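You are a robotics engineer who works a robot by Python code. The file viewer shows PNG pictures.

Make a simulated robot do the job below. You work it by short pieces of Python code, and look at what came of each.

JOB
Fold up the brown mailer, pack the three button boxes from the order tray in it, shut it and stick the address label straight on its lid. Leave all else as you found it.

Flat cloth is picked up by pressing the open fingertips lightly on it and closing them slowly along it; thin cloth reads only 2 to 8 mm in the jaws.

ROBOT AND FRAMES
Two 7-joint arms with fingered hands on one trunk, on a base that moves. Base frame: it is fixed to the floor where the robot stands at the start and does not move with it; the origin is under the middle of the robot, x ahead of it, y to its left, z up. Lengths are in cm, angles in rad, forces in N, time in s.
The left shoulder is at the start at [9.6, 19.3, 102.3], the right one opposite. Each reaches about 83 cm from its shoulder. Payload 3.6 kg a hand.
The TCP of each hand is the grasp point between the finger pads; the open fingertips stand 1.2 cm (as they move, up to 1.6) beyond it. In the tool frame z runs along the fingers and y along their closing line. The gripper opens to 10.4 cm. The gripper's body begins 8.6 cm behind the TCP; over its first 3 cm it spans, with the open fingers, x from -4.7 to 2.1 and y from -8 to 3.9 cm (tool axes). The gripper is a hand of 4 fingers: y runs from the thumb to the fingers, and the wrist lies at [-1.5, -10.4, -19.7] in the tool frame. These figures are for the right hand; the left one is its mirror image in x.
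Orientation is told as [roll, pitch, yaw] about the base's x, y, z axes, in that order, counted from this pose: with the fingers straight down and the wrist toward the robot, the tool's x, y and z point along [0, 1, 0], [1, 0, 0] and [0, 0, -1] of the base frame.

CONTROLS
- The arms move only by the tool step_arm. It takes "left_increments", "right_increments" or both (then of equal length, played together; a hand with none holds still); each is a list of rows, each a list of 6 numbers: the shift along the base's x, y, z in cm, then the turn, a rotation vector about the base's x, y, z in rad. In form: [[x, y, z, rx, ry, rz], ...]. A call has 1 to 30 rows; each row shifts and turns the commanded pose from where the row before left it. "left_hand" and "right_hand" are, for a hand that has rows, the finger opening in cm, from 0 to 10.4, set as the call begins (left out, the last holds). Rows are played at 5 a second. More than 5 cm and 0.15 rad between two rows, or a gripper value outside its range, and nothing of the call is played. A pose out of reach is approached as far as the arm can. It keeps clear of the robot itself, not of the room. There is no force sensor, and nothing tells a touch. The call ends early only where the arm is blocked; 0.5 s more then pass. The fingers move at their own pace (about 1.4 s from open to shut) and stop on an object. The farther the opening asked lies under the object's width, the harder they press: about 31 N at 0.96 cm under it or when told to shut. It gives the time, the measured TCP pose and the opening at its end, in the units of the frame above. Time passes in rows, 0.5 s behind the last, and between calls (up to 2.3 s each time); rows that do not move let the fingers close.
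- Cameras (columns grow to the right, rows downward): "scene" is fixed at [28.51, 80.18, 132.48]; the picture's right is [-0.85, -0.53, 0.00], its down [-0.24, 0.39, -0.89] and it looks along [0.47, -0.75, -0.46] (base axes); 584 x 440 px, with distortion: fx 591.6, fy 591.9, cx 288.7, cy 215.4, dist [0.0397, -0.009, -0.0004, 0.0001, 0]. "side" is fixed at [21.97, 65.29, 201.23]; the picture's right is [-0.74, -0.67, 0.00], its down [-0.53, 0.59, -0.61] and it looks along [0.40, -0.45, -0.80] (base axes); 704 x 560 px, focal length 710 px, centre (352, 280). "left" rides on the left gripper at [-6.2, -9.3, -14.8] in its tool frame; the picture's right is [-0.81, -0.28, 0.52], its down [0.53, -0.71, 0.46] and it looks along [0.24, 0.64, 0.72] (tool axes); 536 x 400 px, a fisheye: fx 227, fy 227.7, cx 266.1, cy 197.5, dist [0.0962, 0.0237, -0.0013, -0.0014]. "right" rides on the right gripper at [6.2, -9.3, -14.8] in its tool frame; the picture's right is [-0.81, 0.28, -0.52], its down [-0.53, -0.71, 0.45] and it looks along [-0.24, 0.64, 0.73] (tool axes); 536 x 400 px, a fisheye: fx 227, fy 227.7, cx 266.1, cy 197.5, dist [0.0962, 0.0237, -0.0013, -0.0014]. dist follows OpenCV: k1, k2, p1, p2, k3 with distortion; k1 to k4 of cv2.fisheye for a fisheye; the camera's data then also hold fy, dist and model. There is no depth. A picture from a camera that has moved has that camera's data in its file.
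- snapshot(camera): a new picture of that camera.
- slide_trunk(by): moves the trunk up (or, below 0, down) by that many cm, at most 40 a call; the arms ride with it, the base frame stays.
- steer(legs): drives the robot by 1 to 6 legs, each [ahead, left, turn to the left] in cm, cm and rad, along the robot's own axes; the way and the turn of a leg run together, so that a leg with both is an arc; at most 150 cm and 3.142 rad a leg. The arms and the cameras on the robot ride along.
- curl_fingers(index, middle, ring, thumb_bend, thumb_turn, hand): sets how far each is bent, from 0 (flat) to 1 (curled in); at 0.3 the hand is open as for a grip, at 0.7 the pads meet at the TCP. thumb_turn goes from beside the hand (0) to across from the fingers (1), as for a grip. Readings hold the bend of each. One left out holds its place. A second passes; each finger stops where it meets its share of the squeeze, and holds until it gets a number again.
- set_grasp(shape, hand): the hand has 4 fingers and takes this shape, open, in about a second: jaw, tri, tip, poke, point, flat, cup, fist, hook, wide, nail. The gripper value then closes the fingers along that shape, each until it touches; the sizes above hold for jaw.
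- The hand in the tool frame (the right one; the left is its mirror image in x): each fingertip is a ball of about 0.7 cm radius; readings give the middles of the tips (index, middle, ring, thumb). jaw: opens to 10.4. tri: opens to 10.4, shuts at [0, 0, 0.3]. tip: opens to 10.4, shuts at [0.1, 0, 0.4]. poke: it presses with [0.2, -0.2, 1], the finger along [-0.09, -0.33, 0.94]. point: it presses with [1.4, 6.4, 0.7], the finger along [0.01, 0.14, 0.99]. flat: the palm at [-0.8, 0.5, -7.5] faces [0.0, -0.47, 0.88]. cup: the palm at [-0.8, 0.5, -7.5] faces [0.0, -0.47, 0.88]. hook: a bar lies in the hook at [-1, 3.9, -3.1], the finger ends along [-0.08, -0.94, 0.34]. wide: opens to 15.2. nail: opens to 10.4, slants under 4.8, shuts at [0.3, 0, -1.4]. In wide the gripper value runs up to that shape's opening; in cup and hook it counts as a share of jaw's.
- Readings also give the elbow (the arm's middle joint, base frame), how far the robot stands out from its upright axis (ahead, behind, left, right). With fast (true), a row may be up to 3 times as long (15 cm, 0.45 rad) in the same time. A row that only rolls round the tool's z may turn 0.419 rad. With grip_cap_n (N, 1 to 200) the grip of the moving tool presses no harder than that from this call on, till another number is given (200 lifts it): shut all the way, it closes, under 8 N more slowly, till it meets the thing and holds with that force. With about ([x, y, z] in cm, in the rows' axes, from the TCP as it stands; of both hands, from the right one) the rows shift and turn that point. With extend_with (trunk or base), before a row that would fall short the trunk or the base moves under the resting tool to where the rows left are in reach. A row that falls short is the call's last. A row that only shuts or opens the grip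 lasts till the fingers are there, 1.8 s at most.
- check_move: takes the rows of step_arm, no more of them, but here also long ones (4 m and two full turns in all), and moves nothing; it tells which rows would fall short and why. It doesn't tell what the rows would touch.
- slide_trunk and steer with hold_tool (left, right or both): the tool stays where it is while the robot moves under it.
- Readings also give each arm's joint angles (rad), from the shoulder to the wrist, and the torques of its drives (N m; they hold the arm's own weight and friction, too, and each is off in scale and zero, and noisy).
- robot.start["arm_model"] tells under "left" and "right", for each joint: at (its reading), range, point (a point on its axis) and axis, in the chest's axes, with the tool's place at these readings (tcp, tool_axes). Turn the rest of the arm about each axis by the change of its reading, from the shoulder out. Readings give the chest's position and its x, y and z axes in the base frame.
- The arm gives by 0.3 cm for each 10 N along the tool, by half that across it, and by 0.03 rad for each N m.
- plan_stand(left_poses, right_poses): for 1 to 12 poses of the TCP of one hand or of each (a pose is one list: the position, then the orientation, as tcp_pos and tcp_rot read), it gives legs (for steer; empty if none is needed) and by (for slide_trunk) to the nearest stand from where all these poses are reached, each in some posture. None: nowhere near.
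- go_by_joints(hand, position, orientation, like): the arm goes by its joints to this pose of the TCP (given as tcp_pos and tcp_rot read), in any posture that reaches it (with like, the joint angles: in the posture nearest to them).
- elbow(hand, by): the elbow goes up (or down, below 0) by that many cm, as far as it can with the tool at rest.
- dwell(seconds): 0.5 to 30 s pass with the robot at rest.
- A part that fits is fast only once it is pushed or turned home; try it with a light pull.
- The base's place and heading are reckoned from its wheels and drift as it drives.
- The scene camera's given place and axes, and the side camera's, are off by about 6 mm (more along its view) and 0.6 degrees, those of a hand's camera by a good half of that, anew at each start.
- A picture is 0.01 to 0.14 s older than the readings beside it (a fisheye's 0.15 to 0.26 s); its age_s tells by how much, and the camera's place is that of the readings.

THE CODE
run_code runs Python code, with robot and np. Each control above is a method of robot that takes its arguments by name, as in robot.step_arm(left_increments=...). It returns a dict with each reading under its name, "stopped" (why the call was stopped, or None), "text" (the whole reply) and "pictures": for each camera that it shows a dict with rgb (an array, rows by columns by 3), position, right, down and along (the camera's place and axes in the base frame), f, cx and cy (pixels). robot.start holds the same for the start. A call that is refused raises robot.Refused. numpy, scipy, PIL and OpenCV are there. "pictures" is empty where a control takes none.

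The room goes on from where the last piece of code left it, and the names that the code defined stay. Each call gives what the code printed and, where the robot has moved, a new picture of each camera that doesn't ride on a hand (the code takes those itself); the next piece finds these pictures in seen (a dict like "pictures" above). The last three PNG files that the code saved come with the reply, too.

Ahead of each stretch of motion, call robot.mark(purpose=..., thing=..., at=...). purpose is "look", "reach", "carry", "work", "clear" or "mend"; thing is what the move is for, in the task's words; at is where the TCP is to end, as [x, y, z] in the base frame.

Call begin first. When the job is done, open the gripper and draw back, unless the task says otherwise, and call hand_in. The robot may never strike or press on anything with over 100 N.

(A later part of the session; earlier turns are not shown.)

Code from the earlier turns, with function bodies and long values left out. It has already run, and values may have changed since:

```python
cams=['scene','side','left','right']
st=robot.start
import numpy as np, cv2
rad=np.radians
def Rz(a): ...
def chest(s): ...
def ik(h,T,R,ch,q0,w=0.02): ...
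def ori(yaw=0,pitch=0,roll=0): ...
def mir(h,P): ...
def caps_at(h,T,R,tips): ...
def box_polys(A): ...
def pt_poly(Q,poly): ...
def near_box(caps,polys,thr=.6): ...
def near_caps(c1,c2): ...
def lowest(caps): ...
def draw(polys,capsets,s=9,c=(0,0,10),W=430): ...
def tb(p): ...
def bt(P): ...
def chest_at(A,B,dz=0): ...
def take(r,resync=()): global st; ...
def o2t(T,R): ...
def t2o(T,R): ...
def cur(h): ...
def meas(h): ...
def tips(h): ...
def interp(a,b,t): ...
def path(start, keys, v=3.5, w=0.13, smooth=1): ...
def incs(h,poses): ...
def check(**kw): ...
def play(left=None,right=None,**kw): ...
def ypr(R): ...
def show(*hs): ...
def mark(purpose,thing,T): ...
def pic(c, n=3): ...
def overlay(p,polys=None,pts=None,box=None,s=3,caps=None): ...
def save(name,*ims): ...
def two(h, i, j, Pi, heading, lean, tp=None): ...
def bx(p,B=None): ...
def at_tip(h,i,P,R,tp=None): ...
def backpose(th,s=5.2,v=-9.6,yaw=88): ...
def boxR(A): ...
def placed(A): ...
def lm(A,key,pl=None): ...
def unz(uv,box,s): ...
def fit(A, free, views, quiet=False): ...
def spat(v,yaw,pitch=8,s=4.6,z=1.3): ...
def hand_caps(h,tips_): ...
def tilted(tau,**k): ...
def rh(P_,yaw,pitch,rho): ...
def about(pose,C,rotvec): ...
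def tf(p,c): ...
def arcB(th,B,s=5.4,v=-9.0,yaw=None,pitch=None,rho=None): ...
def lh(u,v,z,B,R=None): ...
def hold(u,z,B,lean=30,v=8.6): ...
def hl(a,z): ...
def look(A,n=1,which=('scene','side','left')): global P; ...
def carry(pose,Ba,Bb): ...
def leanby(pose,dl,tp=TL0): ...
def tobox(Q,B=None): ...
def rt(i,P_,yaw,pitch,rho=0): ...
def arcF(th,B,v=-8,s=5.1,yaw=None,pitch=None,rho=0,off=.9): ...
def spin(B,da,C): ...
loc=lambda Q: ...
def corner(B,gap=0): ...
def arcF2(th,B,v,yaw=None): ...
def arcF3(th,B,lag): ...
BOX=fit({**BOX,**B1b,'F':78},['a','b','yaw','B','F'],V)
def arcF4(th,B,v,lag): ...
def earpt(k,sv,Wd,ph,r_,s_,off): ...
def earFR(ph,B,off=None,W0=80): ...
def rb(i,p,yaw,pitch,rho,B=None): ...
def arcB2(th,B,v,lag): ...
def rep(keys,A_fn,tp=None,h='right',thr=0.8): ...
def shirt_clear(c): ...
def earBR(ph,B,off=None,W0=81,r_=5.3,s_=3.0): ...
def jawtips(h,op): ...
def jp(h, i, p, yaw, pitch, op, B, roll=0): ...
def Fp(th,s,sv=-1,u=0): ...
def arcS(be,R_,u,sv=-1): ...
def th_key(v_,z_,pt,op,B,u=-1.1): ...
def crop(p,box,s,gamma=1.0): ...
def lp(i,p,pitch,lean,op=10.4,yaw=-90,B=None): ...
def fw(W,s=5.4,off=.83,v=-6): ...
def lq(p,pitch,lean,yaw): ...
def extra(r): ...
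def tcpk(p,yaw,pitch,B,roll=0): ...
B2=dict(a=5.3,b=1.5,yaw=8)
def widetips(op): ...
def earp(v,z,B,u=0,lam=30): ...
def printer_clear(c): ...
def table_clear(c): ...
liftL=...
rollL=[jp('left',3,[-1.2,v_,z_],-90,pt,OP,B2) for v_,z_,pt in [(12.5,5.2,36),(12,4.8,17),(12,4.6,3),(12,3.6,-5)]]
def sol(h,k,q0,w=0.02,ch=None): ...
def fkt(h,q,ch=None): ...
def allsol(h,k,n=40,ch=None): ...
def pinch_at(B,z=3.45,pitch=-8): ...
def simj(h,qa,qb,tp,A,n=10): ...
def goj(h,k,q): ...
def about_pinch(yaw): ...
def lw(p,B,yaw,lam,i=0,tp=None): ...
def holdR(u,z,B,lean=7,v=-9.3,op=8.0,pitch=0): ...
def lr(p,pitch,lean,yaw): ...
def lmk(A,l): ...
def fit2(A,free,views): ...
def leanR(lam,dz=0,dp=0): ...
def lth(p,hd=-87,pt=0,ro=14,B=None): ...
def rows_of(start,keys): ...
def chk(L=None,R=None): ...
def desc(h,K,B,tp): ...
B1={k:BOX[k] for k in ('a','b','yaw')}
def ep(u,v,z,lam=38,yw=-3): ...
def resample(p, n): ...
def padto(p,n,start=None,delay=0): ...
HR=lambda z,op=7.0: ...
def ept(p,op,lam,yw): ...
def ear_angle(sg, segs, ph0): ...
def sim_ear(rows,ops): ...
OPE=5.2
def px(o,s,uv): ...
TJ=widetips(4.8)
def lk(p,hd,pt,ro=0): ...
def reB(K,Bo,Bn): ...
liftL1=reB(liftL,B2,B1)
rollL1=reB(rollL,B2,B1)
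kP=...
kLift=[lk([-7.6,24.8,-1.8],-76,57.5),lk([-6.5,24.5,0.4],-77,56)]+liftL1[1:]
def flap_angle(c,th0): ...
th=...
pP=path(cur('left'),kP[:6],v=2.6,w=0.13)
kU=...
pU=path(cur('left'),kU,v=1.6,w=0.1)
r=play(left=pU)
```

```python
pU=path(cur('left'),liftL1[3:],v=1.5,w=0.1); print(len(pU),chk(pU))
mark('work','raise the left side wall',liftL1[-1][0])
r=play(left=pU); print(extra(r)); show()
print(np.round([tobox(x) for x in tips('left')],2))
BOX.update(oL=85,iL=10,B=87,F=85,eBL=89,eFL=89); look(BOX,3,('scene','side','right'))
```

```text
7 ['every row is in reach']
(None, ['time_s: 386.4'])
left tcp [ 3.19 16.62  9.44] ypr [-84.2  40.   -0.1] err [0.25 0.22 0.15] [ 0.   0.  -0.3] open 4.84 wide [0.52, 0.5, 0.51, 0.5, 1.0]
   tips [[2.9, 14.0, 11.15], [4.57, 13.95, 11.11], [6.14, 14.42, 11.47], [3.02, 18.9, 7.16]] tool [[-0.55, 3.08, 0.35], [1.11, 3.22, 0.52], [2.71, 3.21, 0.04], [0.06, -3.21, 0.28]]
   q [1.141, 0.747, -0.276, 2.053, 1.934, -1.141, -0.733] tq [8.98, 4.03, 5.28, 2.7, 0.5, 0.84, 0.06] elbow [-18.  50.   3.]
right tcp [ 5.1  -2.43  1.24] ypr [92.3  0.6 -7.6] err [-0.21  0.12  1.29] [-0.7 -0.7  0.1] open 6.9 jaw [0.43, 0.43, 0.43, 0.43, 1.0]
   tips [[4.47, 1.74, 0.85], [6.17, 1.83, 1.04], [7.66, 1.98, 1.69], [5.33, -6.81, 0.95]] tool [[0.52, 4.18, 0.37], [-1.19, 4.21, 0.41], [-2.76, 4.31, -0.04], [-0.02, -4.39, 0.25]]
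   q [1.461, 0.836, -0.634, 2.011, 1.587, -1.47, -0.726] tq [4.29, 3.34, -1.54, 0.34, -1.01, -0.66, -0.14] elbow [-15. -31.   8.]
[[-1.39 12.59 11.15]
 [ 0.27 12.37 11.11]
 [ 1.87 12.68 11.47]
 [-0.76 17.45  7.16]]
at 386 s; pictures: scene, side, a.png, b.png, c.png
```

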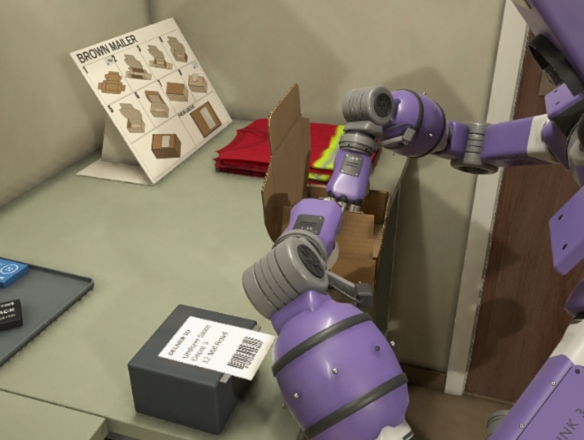

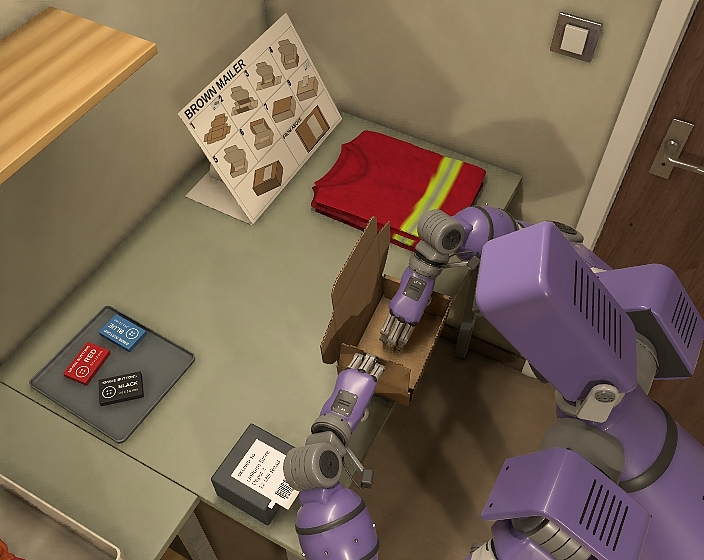

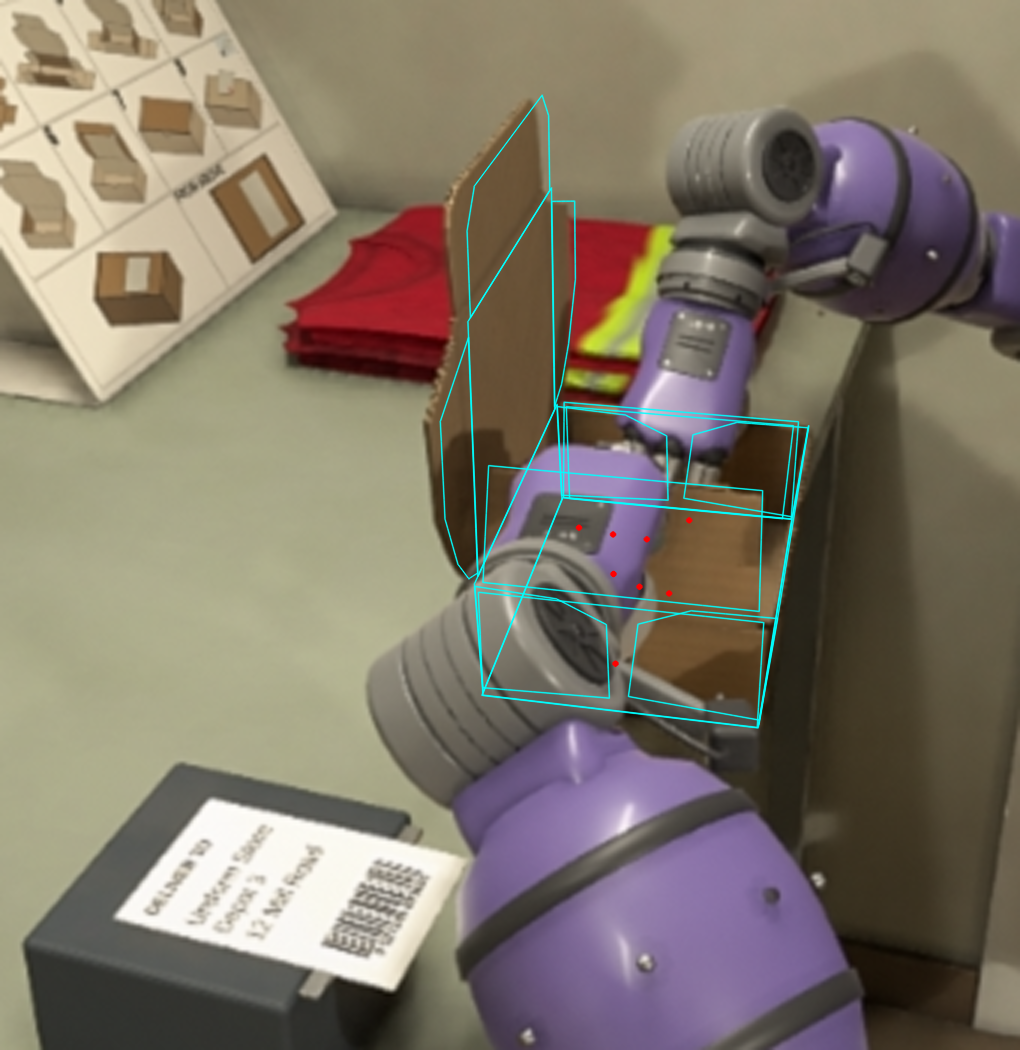

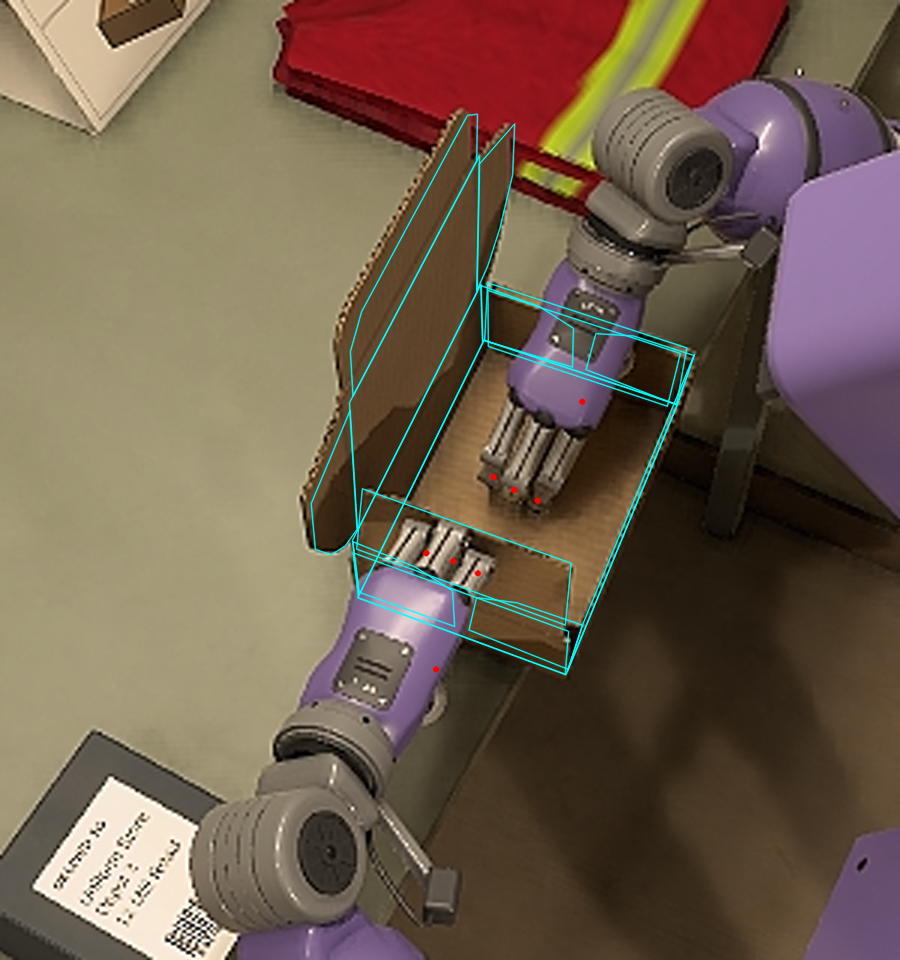

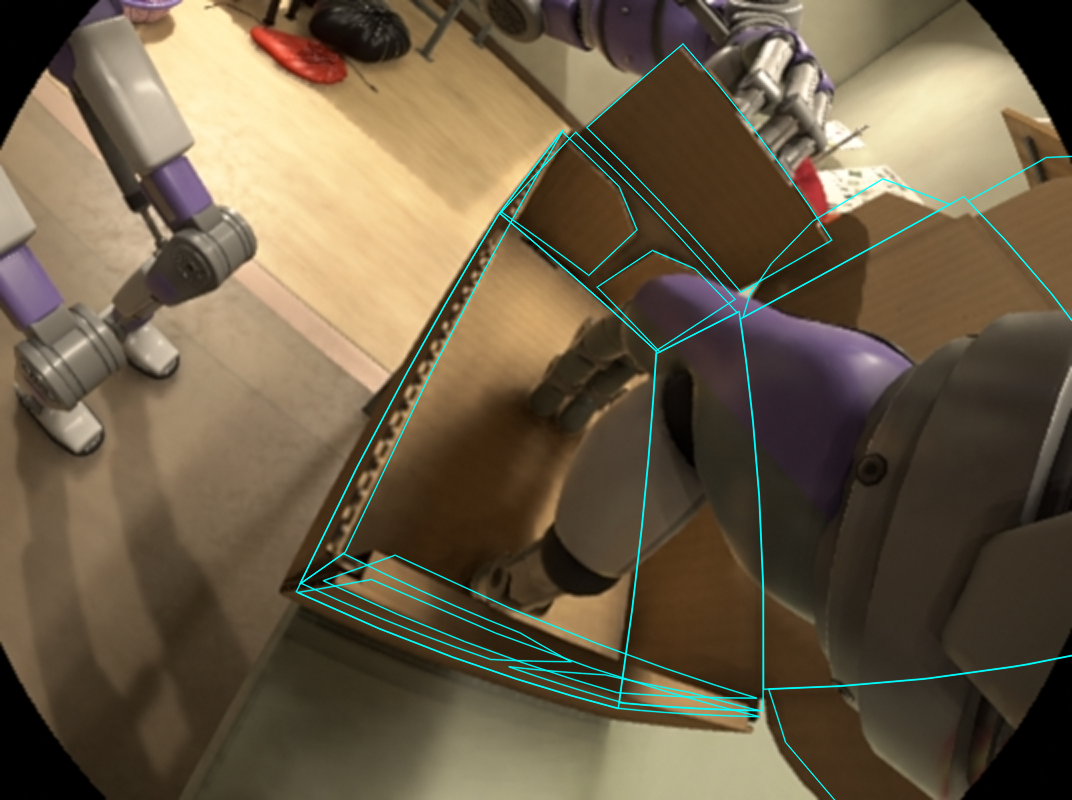

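```python
pU=path(cur('left'),rollL1,v=1.3,w=0.08); print(len(pU),chk(pU))
q=np.array(st['left_joint angles'])
for k in pU[::3]:
    c=caps_at('left',k[0],k[1],TJ); c2=caps_at('right',*meas('right'),np.array(st['right_fingertips'])); p_=placed(BOX)
    q=sol('left',k,q)[0]; T,R,pts=fkt('left',q)
    print(np.round(tobox(k[0]),1),near_caps(c,c2),near_box(c,{n:p_[n] for n in('dL','lid','tuck','B','F')},2.0),printer_clear(c+[('fore',pts[5]+(pts[3]-pts[5])*.2,pts[5]+(pts[3]-pts[5])*.5,5.8)]),np.round(q,2))
mark('work','roll the left inner wall over',pU[-1][0])
r=play(left=pU); print(extra(r)); show()
print(np.round([tobox(x) for x in tips('left')],2))
BOX.update(oL=90,iL=130); look(BOX,3,('scene','side','right'))
```

```text
17 ['every row is in reach']
[-1.1 14.   8.9] (9.1, 'middle2', 'middle1') {} (3.7, 'fore') [ 1.14  0.74 -0.31  2.08  1.88 -1.12 -0.7 ]
[-1.2 11.   7.7] (5.8, 'middle2', 'middle1') {} (3.1, 'fore') [ 1.2   0.68 -0.41  2.08  1.76 -1.1  -0.63]
[-1.2  9.6  6.8] (3.8, 'middle2', 'middle1') {} (3.9, 'fore') [ 1.32  0.65 -0.52  2.09  1.63 -1.17 -0.49]
[-1.2  9.1  6. ] (2.5, 'middle2', 'middle1') {} (4.7, 'fore') [ 1.47  0.61 -0.64  2.07  1.52 -1.31 -0.35]
[-1.2  8.9  5.3] (1.9, 'middle2', 'middle1') {} (5.0, 'fore') [ 1.59  0.55 -0.74  2.04  1.45 -1.45 -0.25]
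[-1.2  8.8  3.8] (0.4, 'middle1', 'middle1') {} (5.7, 'fore') [ 1.69  0.48 -0.85  1.99  1.39 -1.58 -0.18]
(None, ['time_s: 390.3'])
left tcp [ 3.73 10.36  3.6 ] ypr [-84.1  -5.   -0.2] err [0.24 0.12 0.03] [ 0.   0.2 -0.1] open 4.83 wide [0.52, 0.51, 0.51, 0.5, 1.0]
   tips [[3.5, 7.28, 2.98], [5.11, 7.43, 2.96], [6.76, 7.46, 3.27], [3.42, 13.62, 3.58]] tool [[-0.55, 3.08, 0.35], [1.07, 3.1, 0.37], [2.71, 3.21, 0.04], [0.02, -3.26, 0.31]]
   q [1.719, 0.49, -0.894, 1.96, 1.407, -1.56, -0.188] tq [12.14, 0.78, 5.19, 1.51, 0.01, 0.31, 0.01] elbow [-7. 42. 10.]
right tcp [ 5.1  -2.43  1.24] ypr [92.3  0.6 -7.6] err [-0.21  0.12  1.29] [-0.7 -0.7  0.1] open 6.9 jaw [0.43, 0.43, 0.43, 0.43, 1.0]
   tips [[4.47, 1.74, 0.85], [6.17, 1.83, 1.04], [7.66, 1.98, 1.7], [5.33, -6.81, 0.95]] tool [[0.52, 4.18, 0.37], [-1.19, 4.21, 0.41], [-2.76, 4.31, -0.04], [-0.02, -4.39, 0.25]]
   q [1.459, 0.836, -0.634, 2.011, 1.585, -1.468, -0.728] tq [3.98, 3.14, -1.43, 0.25, -0.95, -0.66, -0.16] elbow [-14. -31.   9.]
[[-1.51  5.85  2.98]
 [ 0.11  5.83  2.96]
 [ 1.75  5.69  3.27]
 [-0.92 12.16  3.58]]
at 390 s; pictures: scene, side, a.png, b.png, c.png
```

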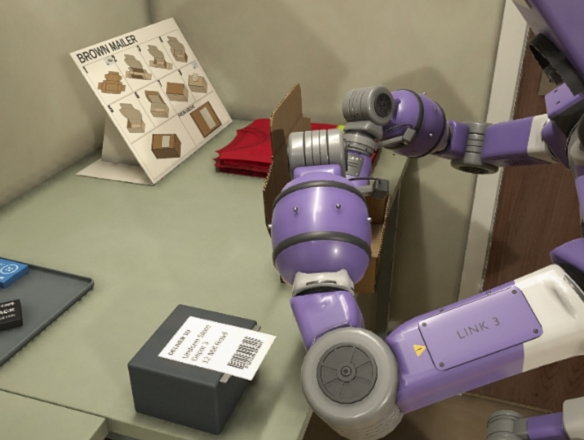

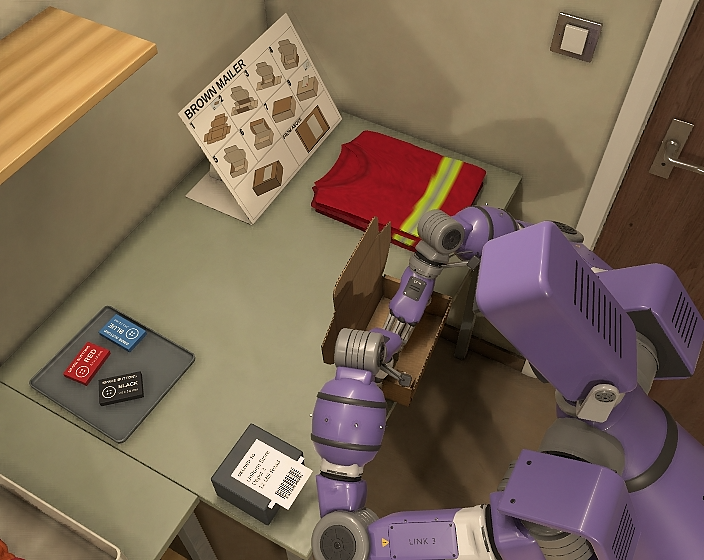

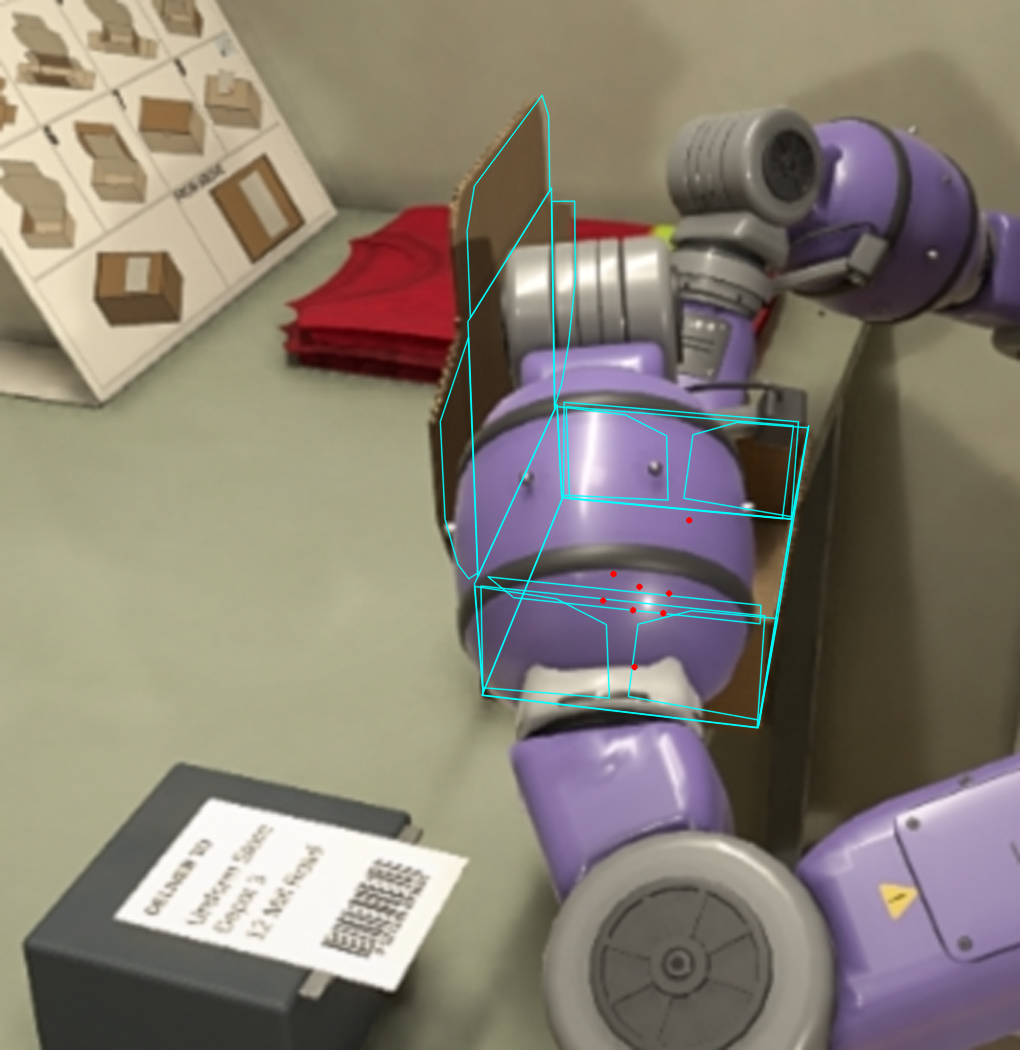

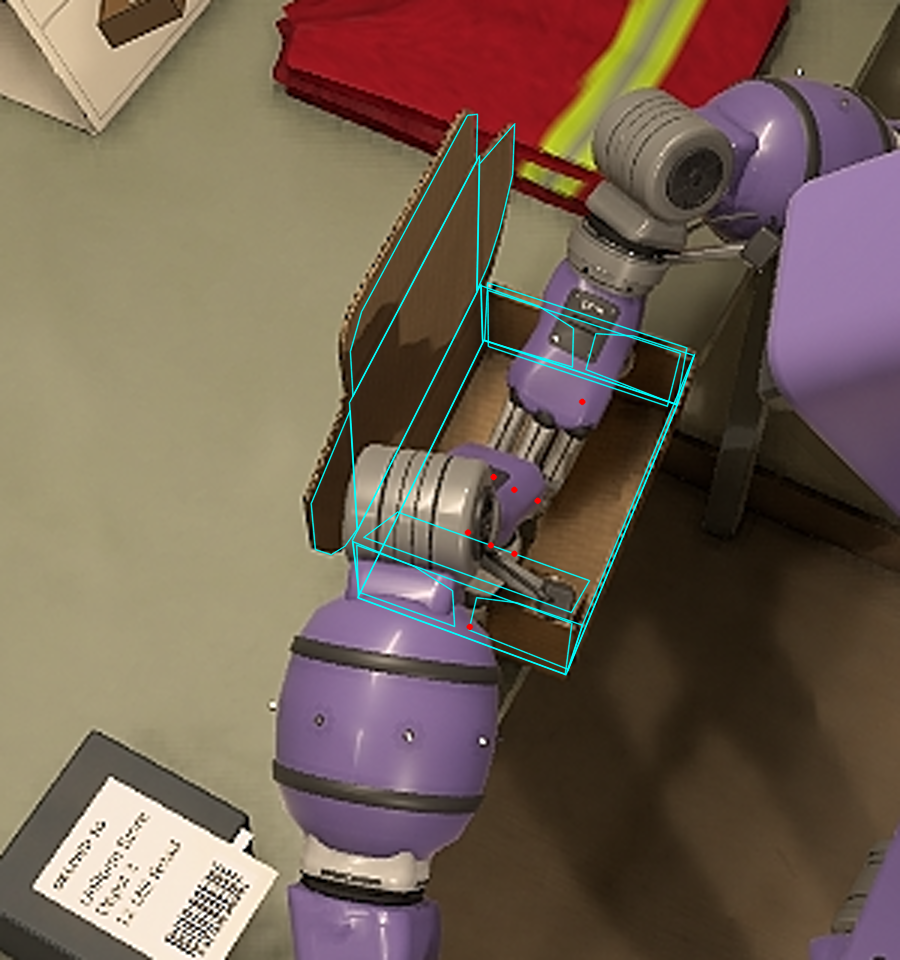

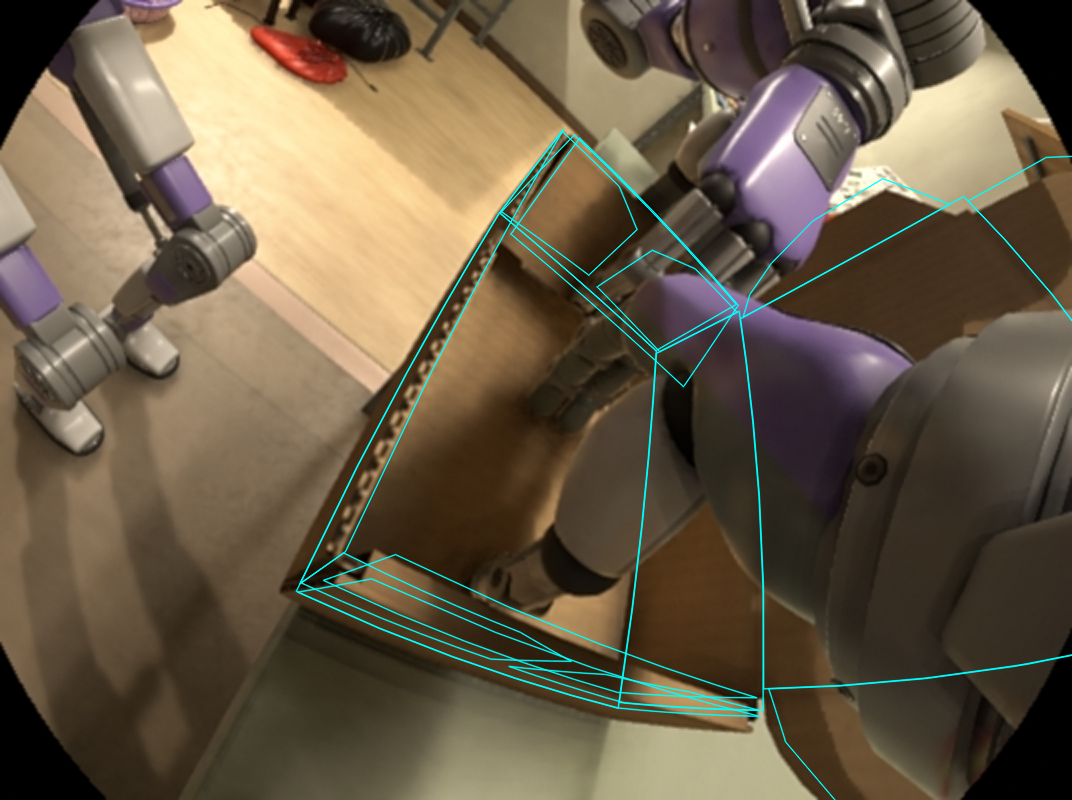

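```python
mark('work','press the left inner wall out against the ears',lk([-1.4,10.75,3.0],-90,-5)[0])
r=play(left=[lk([-1.25,9.3,3.55],-90,-5),lk([-1.3,9.75,3.5],-90,-5)],left_hand=2.8); print(extra(r), np.round([tobox(x) for x in tips('left')],2).tolist(), st['left_opening'])
if st['left_opening']<3.6:
    r=play(left=[lk([-1.35,10.3,3.3],-90,-5),lk([-1.4,10.7,3.0],-90,-5),lk([-1.4,10.75,2.8],-90,-5),lk([-1.4,10.75,2.8],-90,-5)],left_hand=0,grip_cap_n=14); print(extra(r))
show()
print(np.round([tobox(x) for x in tips('left')],2))
BOX.update(iL=180); look(BOX,3,('left','side','right'))
```

```text
(None, ['time_s: 391.2']) [[-1.44, 7.15, 3.06], [0.25, 7.02, 3.01], [1.76, 7.24, 3.38], [-0.82, 12.25, 3.71]] 4.03
left tcp [ 3.69 11.33  3.68] ypr [-84.2  -5.   -0.2] err [0.4  0.15 0.18] [-0.   0.2 -0.2] open 4.03 wide [0.55, 0.54, 0.56, 0.56, 1.0]
   tips [[3.43, 8.58, 3.06], [5.12, 8.62, 3.01], [6.6, 9.01, 3.38], [3.5, 13.72, 3.71]] tool [[-0.54, 2.75, 0.39], [1.15, 2.88, 0.42], [2.66, 2.62, 0.07], [0.06, -2.39, 0.18]]
   q [1.71, 0.517, -0.88, 1.977, 1.419, -1.562, -0.199] tq [11.77, 1.35, 5.84, 1.86, 0.09, 0.09, 0.01] elbow [-6. 43. 10.]
right tcp [ 5.11 -2.45  1.24] ypr [92.1  0.6 -7.5] err [-0.2   0.1   1.29] [-0.8 -0.6  0. ] open 6.89 jaw [0.43, 0.43, 0.43, 0.43, 1.0]
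   tips [[4.48, 1.72, 0.85], [6.18, 1.81, 1.03], [7.68, 1.96, 1.69], [5.32, -6.83, 0.95]] tool [[0.52, 4.18, 0.37], [-1.19, 4.21, 0.41], [-2.76, 4.31, -0.04], [-0.02, -4.39, 0.25]]
   q [1.459, 0.834, -0.634, 2.011, 1.585, -1.468, -0.726] tq [4.82, 2.81, -1.21, 0.5, -1.12, -0.85, -0.2] elbow [-14. -31.   9.]
[[-1.44  7.15  3.06]
 [ 0.25  7.02  3.01]
 [ 1.76  7.24  3.38]
 [-0.82 12.25  3.71]]
at 393 s; pictures: scene, side, a.png, b.png, c.png
```

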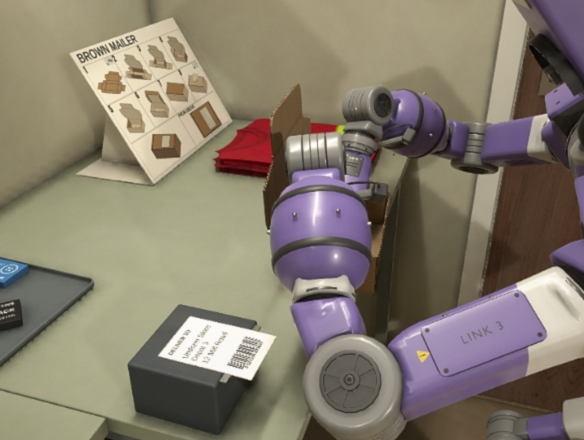

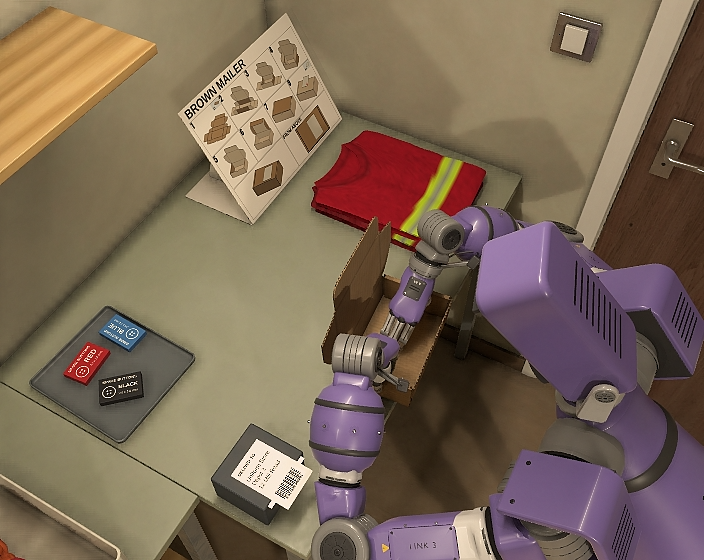

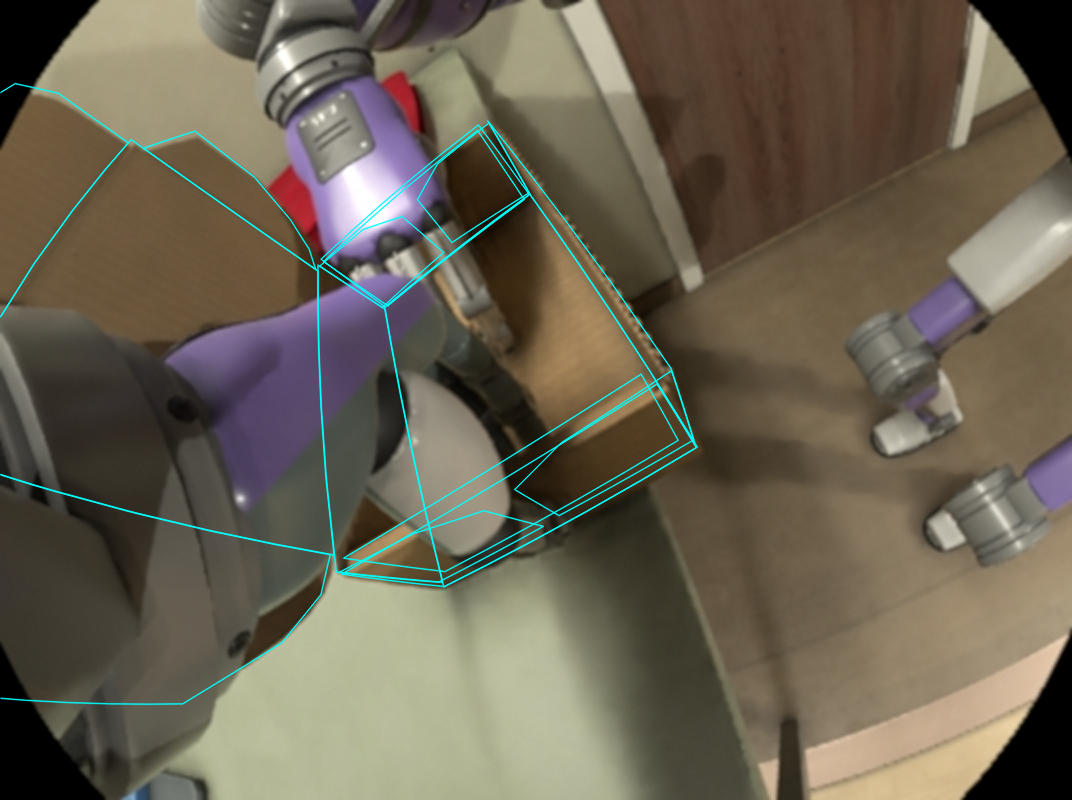

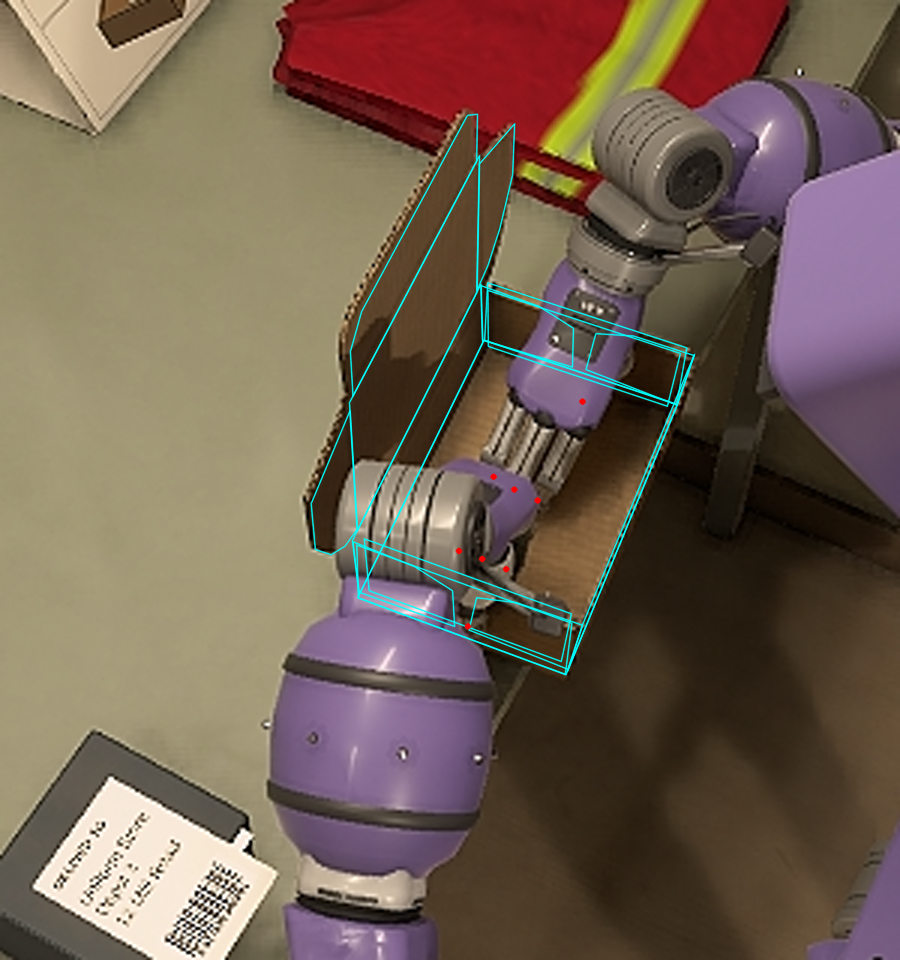

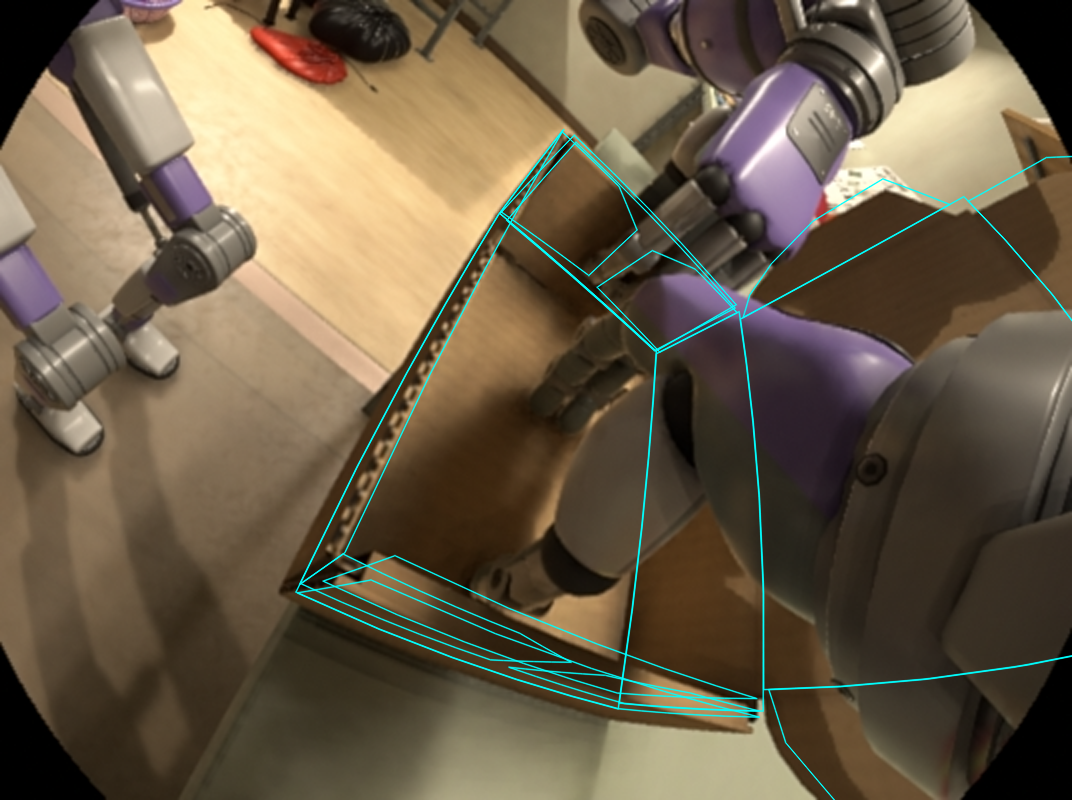

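```python
r=play(left=[lk([-1.4,10.0,3.4],-90,-5),lk([-1.45,10.35,3.2],-90,-5),lk([-1.5,10.65,3.0],-90,-5),lk([-1.5,10.75,2.8],-90,-5),lk([-1.5,10.75,2.8],-90,-5),lk([-1.5,10.75,2.8],-90,-5)],left_hand=0,grip_cap_n=18); print(extra(r))
show()
print(np.round([tobox(x) for x in tips('left')],2))
P={c:pic(c,4) for c in cams}
save('a.png',crop(P['left'],(150,150,370,310),5,.7)); save('b.png',crop(P['right'],(230,40,400,200),6,.6))
```

```text
(None, ['time_s: 394.3'])
left tcp [ 3.32 11.98  3.4 ] ypr [-83.9  -4.4   0.1] err [ 0.33 -0.18  0.6 ] [-0.6 -0.1  0. ] open 2.2 wide [0.62, 0.62, 0.62, 0.62, 1.0]
   tips [[2.92, 10.26, 2.91], [4.62, 10.2, 2.98], [6.16, 10.41, 3.22], [3.3, 13.41, 3.4]] tool [[-0.58, 1.7, 0.36], [1.11, 1.93, 0.28], [2.66, 1.87, 0.04], [0.13, -1.42, 0.11]]
   q [1.691, 0.548, -0.866, 2.002, 1.426, -1.55, -0.209] tq [7.61, 1.65, 1.64, 1.48, 0.44, -1.18, 0.06] elbow [-7. 44. 10.]
right tcp [ 5.1  -2.45  1.24] ypr [92.1  0.6 -7.6] err [-0.21  0.1   1.29] [-0.8 -0.7 -0. ] open 6.89 jaw [0.43, 0.43, 0.43, 0.43, 1.0]
   tips [[4.47, 1.71, 0.85], [6.17, 1.8, 1.04], [7.66, 1.95, 1.69], [5.37, -6.72, 0.89]] tool [[0.52, 4.18, 0.37], [-1.19, 4.21, 0.41], [-2.76, 4.31, -0.04], [-0.07, -4.28, 0.32]]
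   q [1.459, 0.834, -0.634, 2.011, 1.585, -1.468, -0.726] tq [3.94, 3.3, -1.08, 0.22, -0.87, -0.79, -0.2] elbow [-14. -31.   9.]
[[-1.77  8.87  2.91]
 [-0.08  8.64  2.98]
 [ 1.47  8.68  3.22]
 [-1.06 11.96  3.4 ]]
at 394 s; pictures: scene, side, a.png, b.png
```

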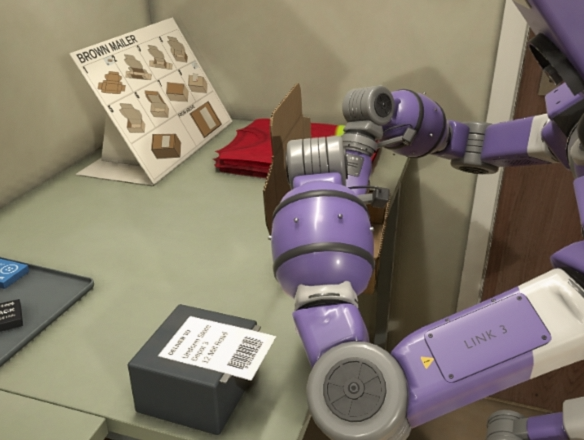

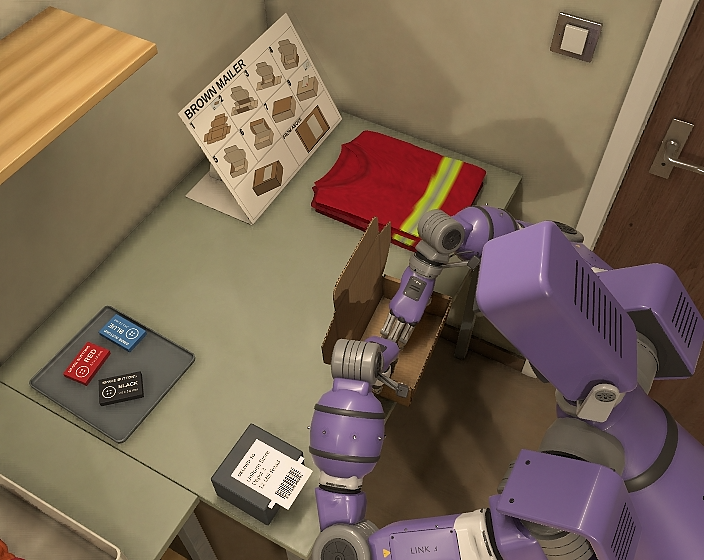

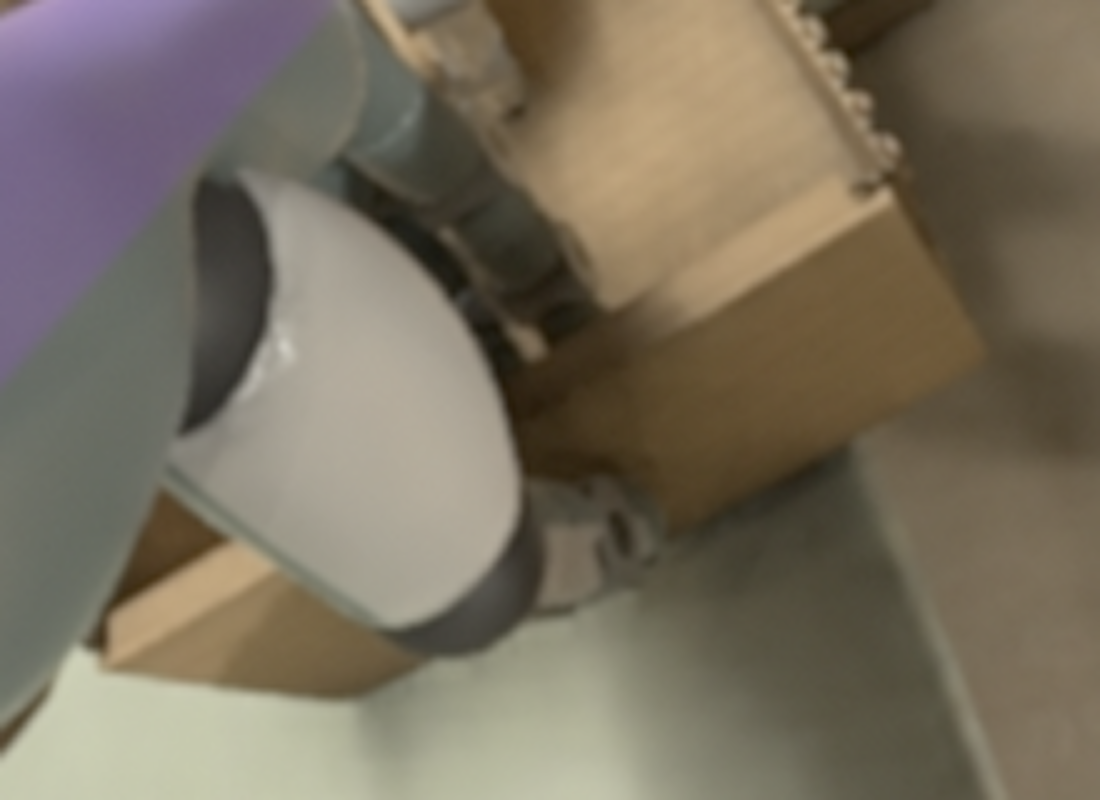

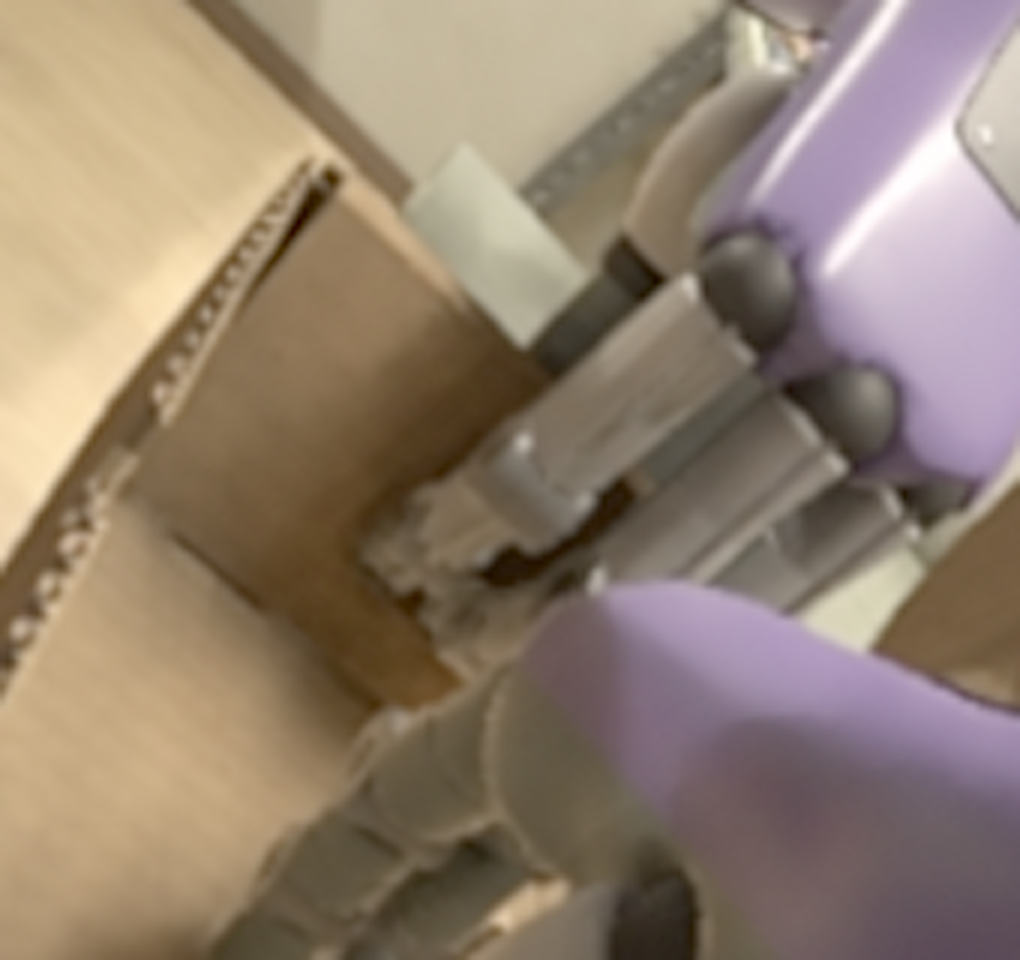

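```python
r=play(left=[lk([-1.5,10.7,3.3],-90,-5),lk([-1.5,10.7,3.65],-90,-5),lk([-1.5,10.75,3.65],-90,-5),lk([-1.5,10.75,3.65],-90,-5)],left_hand=0,grip_cap_n=22); print(extra(r))
show()
print(np.round([tobox(x) for x in tips('left')],2))
P={c:pic(c,4) for c in cams}
save('a.png',crop(P['left'],(150,150,370,310),5,.7)); save('b.png',crop(P['right'],(230,40,400,200),6,.6))
```

```text
(None, ['time_s: 395.2'])
left tcp [ 3.26 12.1   3.63] ypr [-84.2  -4.9  -0.3] err [ 0.27 -0.05 -0.02] [-0.2  0.3 -0.2] open 2.08 wide [0.62, 0.62, 0.63, 0.63, 1.0]
   tips [[2.95, 10.33, 3.06], [4.54, 10.46, 3.07], [6.16, 10.71, 3.45], [3.09, 13.38, 3.61]] tool [[-0.49, 1.77, 0.43], [1.11, 1.8, 0.4], [2.74, 1.69, 0.02], [-0.04, -1.28, 0.13]]
   q [1.696, 0.546, -0.866, 2.0, 1.435, -1.56, -0.206] tq [12.93, 1.46, 6.1, 1.55, 0.37, -0.01, 0.0] elbow [-7. 43. 10.]
right tcp [ 5.08 -2.43  1.24] ypr [92.3  0.6 -7.5] err [-0.23  0.12  1.29] [-0.8 -0.6  0.2] open 6.87 jaw [0.43, 0.43, 0.43, 0.43, 1.0]
   tips [[4.38, 1.79, 0.85], [6.14, 1.83, 1.03], [7.64, 1.98, 1.69], [5.36, -6.7, 0.89]] tool [[0.58, 4.24, 0.36], [-1.19, 4.21, 0.41], [-2.76, 4.31, -0.04], [-0.07, -4.28, 0.32]]
   q [1.459, 0.834, -0.634, 2.011, 1.587, -1.47, -0.726] tq [4.74, 3.46, -1.49, 0.05, -1.36, -0.74, -0.21] elbow [-14. -31.   9.]
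[[-1.73  8.94  3.06]
 [-0.13  8.91  3.07]
 [ 1.5   8.98  3.45]
 [-1.27 11.96  3.61]]
at 395 s; pictures: scene, side, a.png, b.png
```

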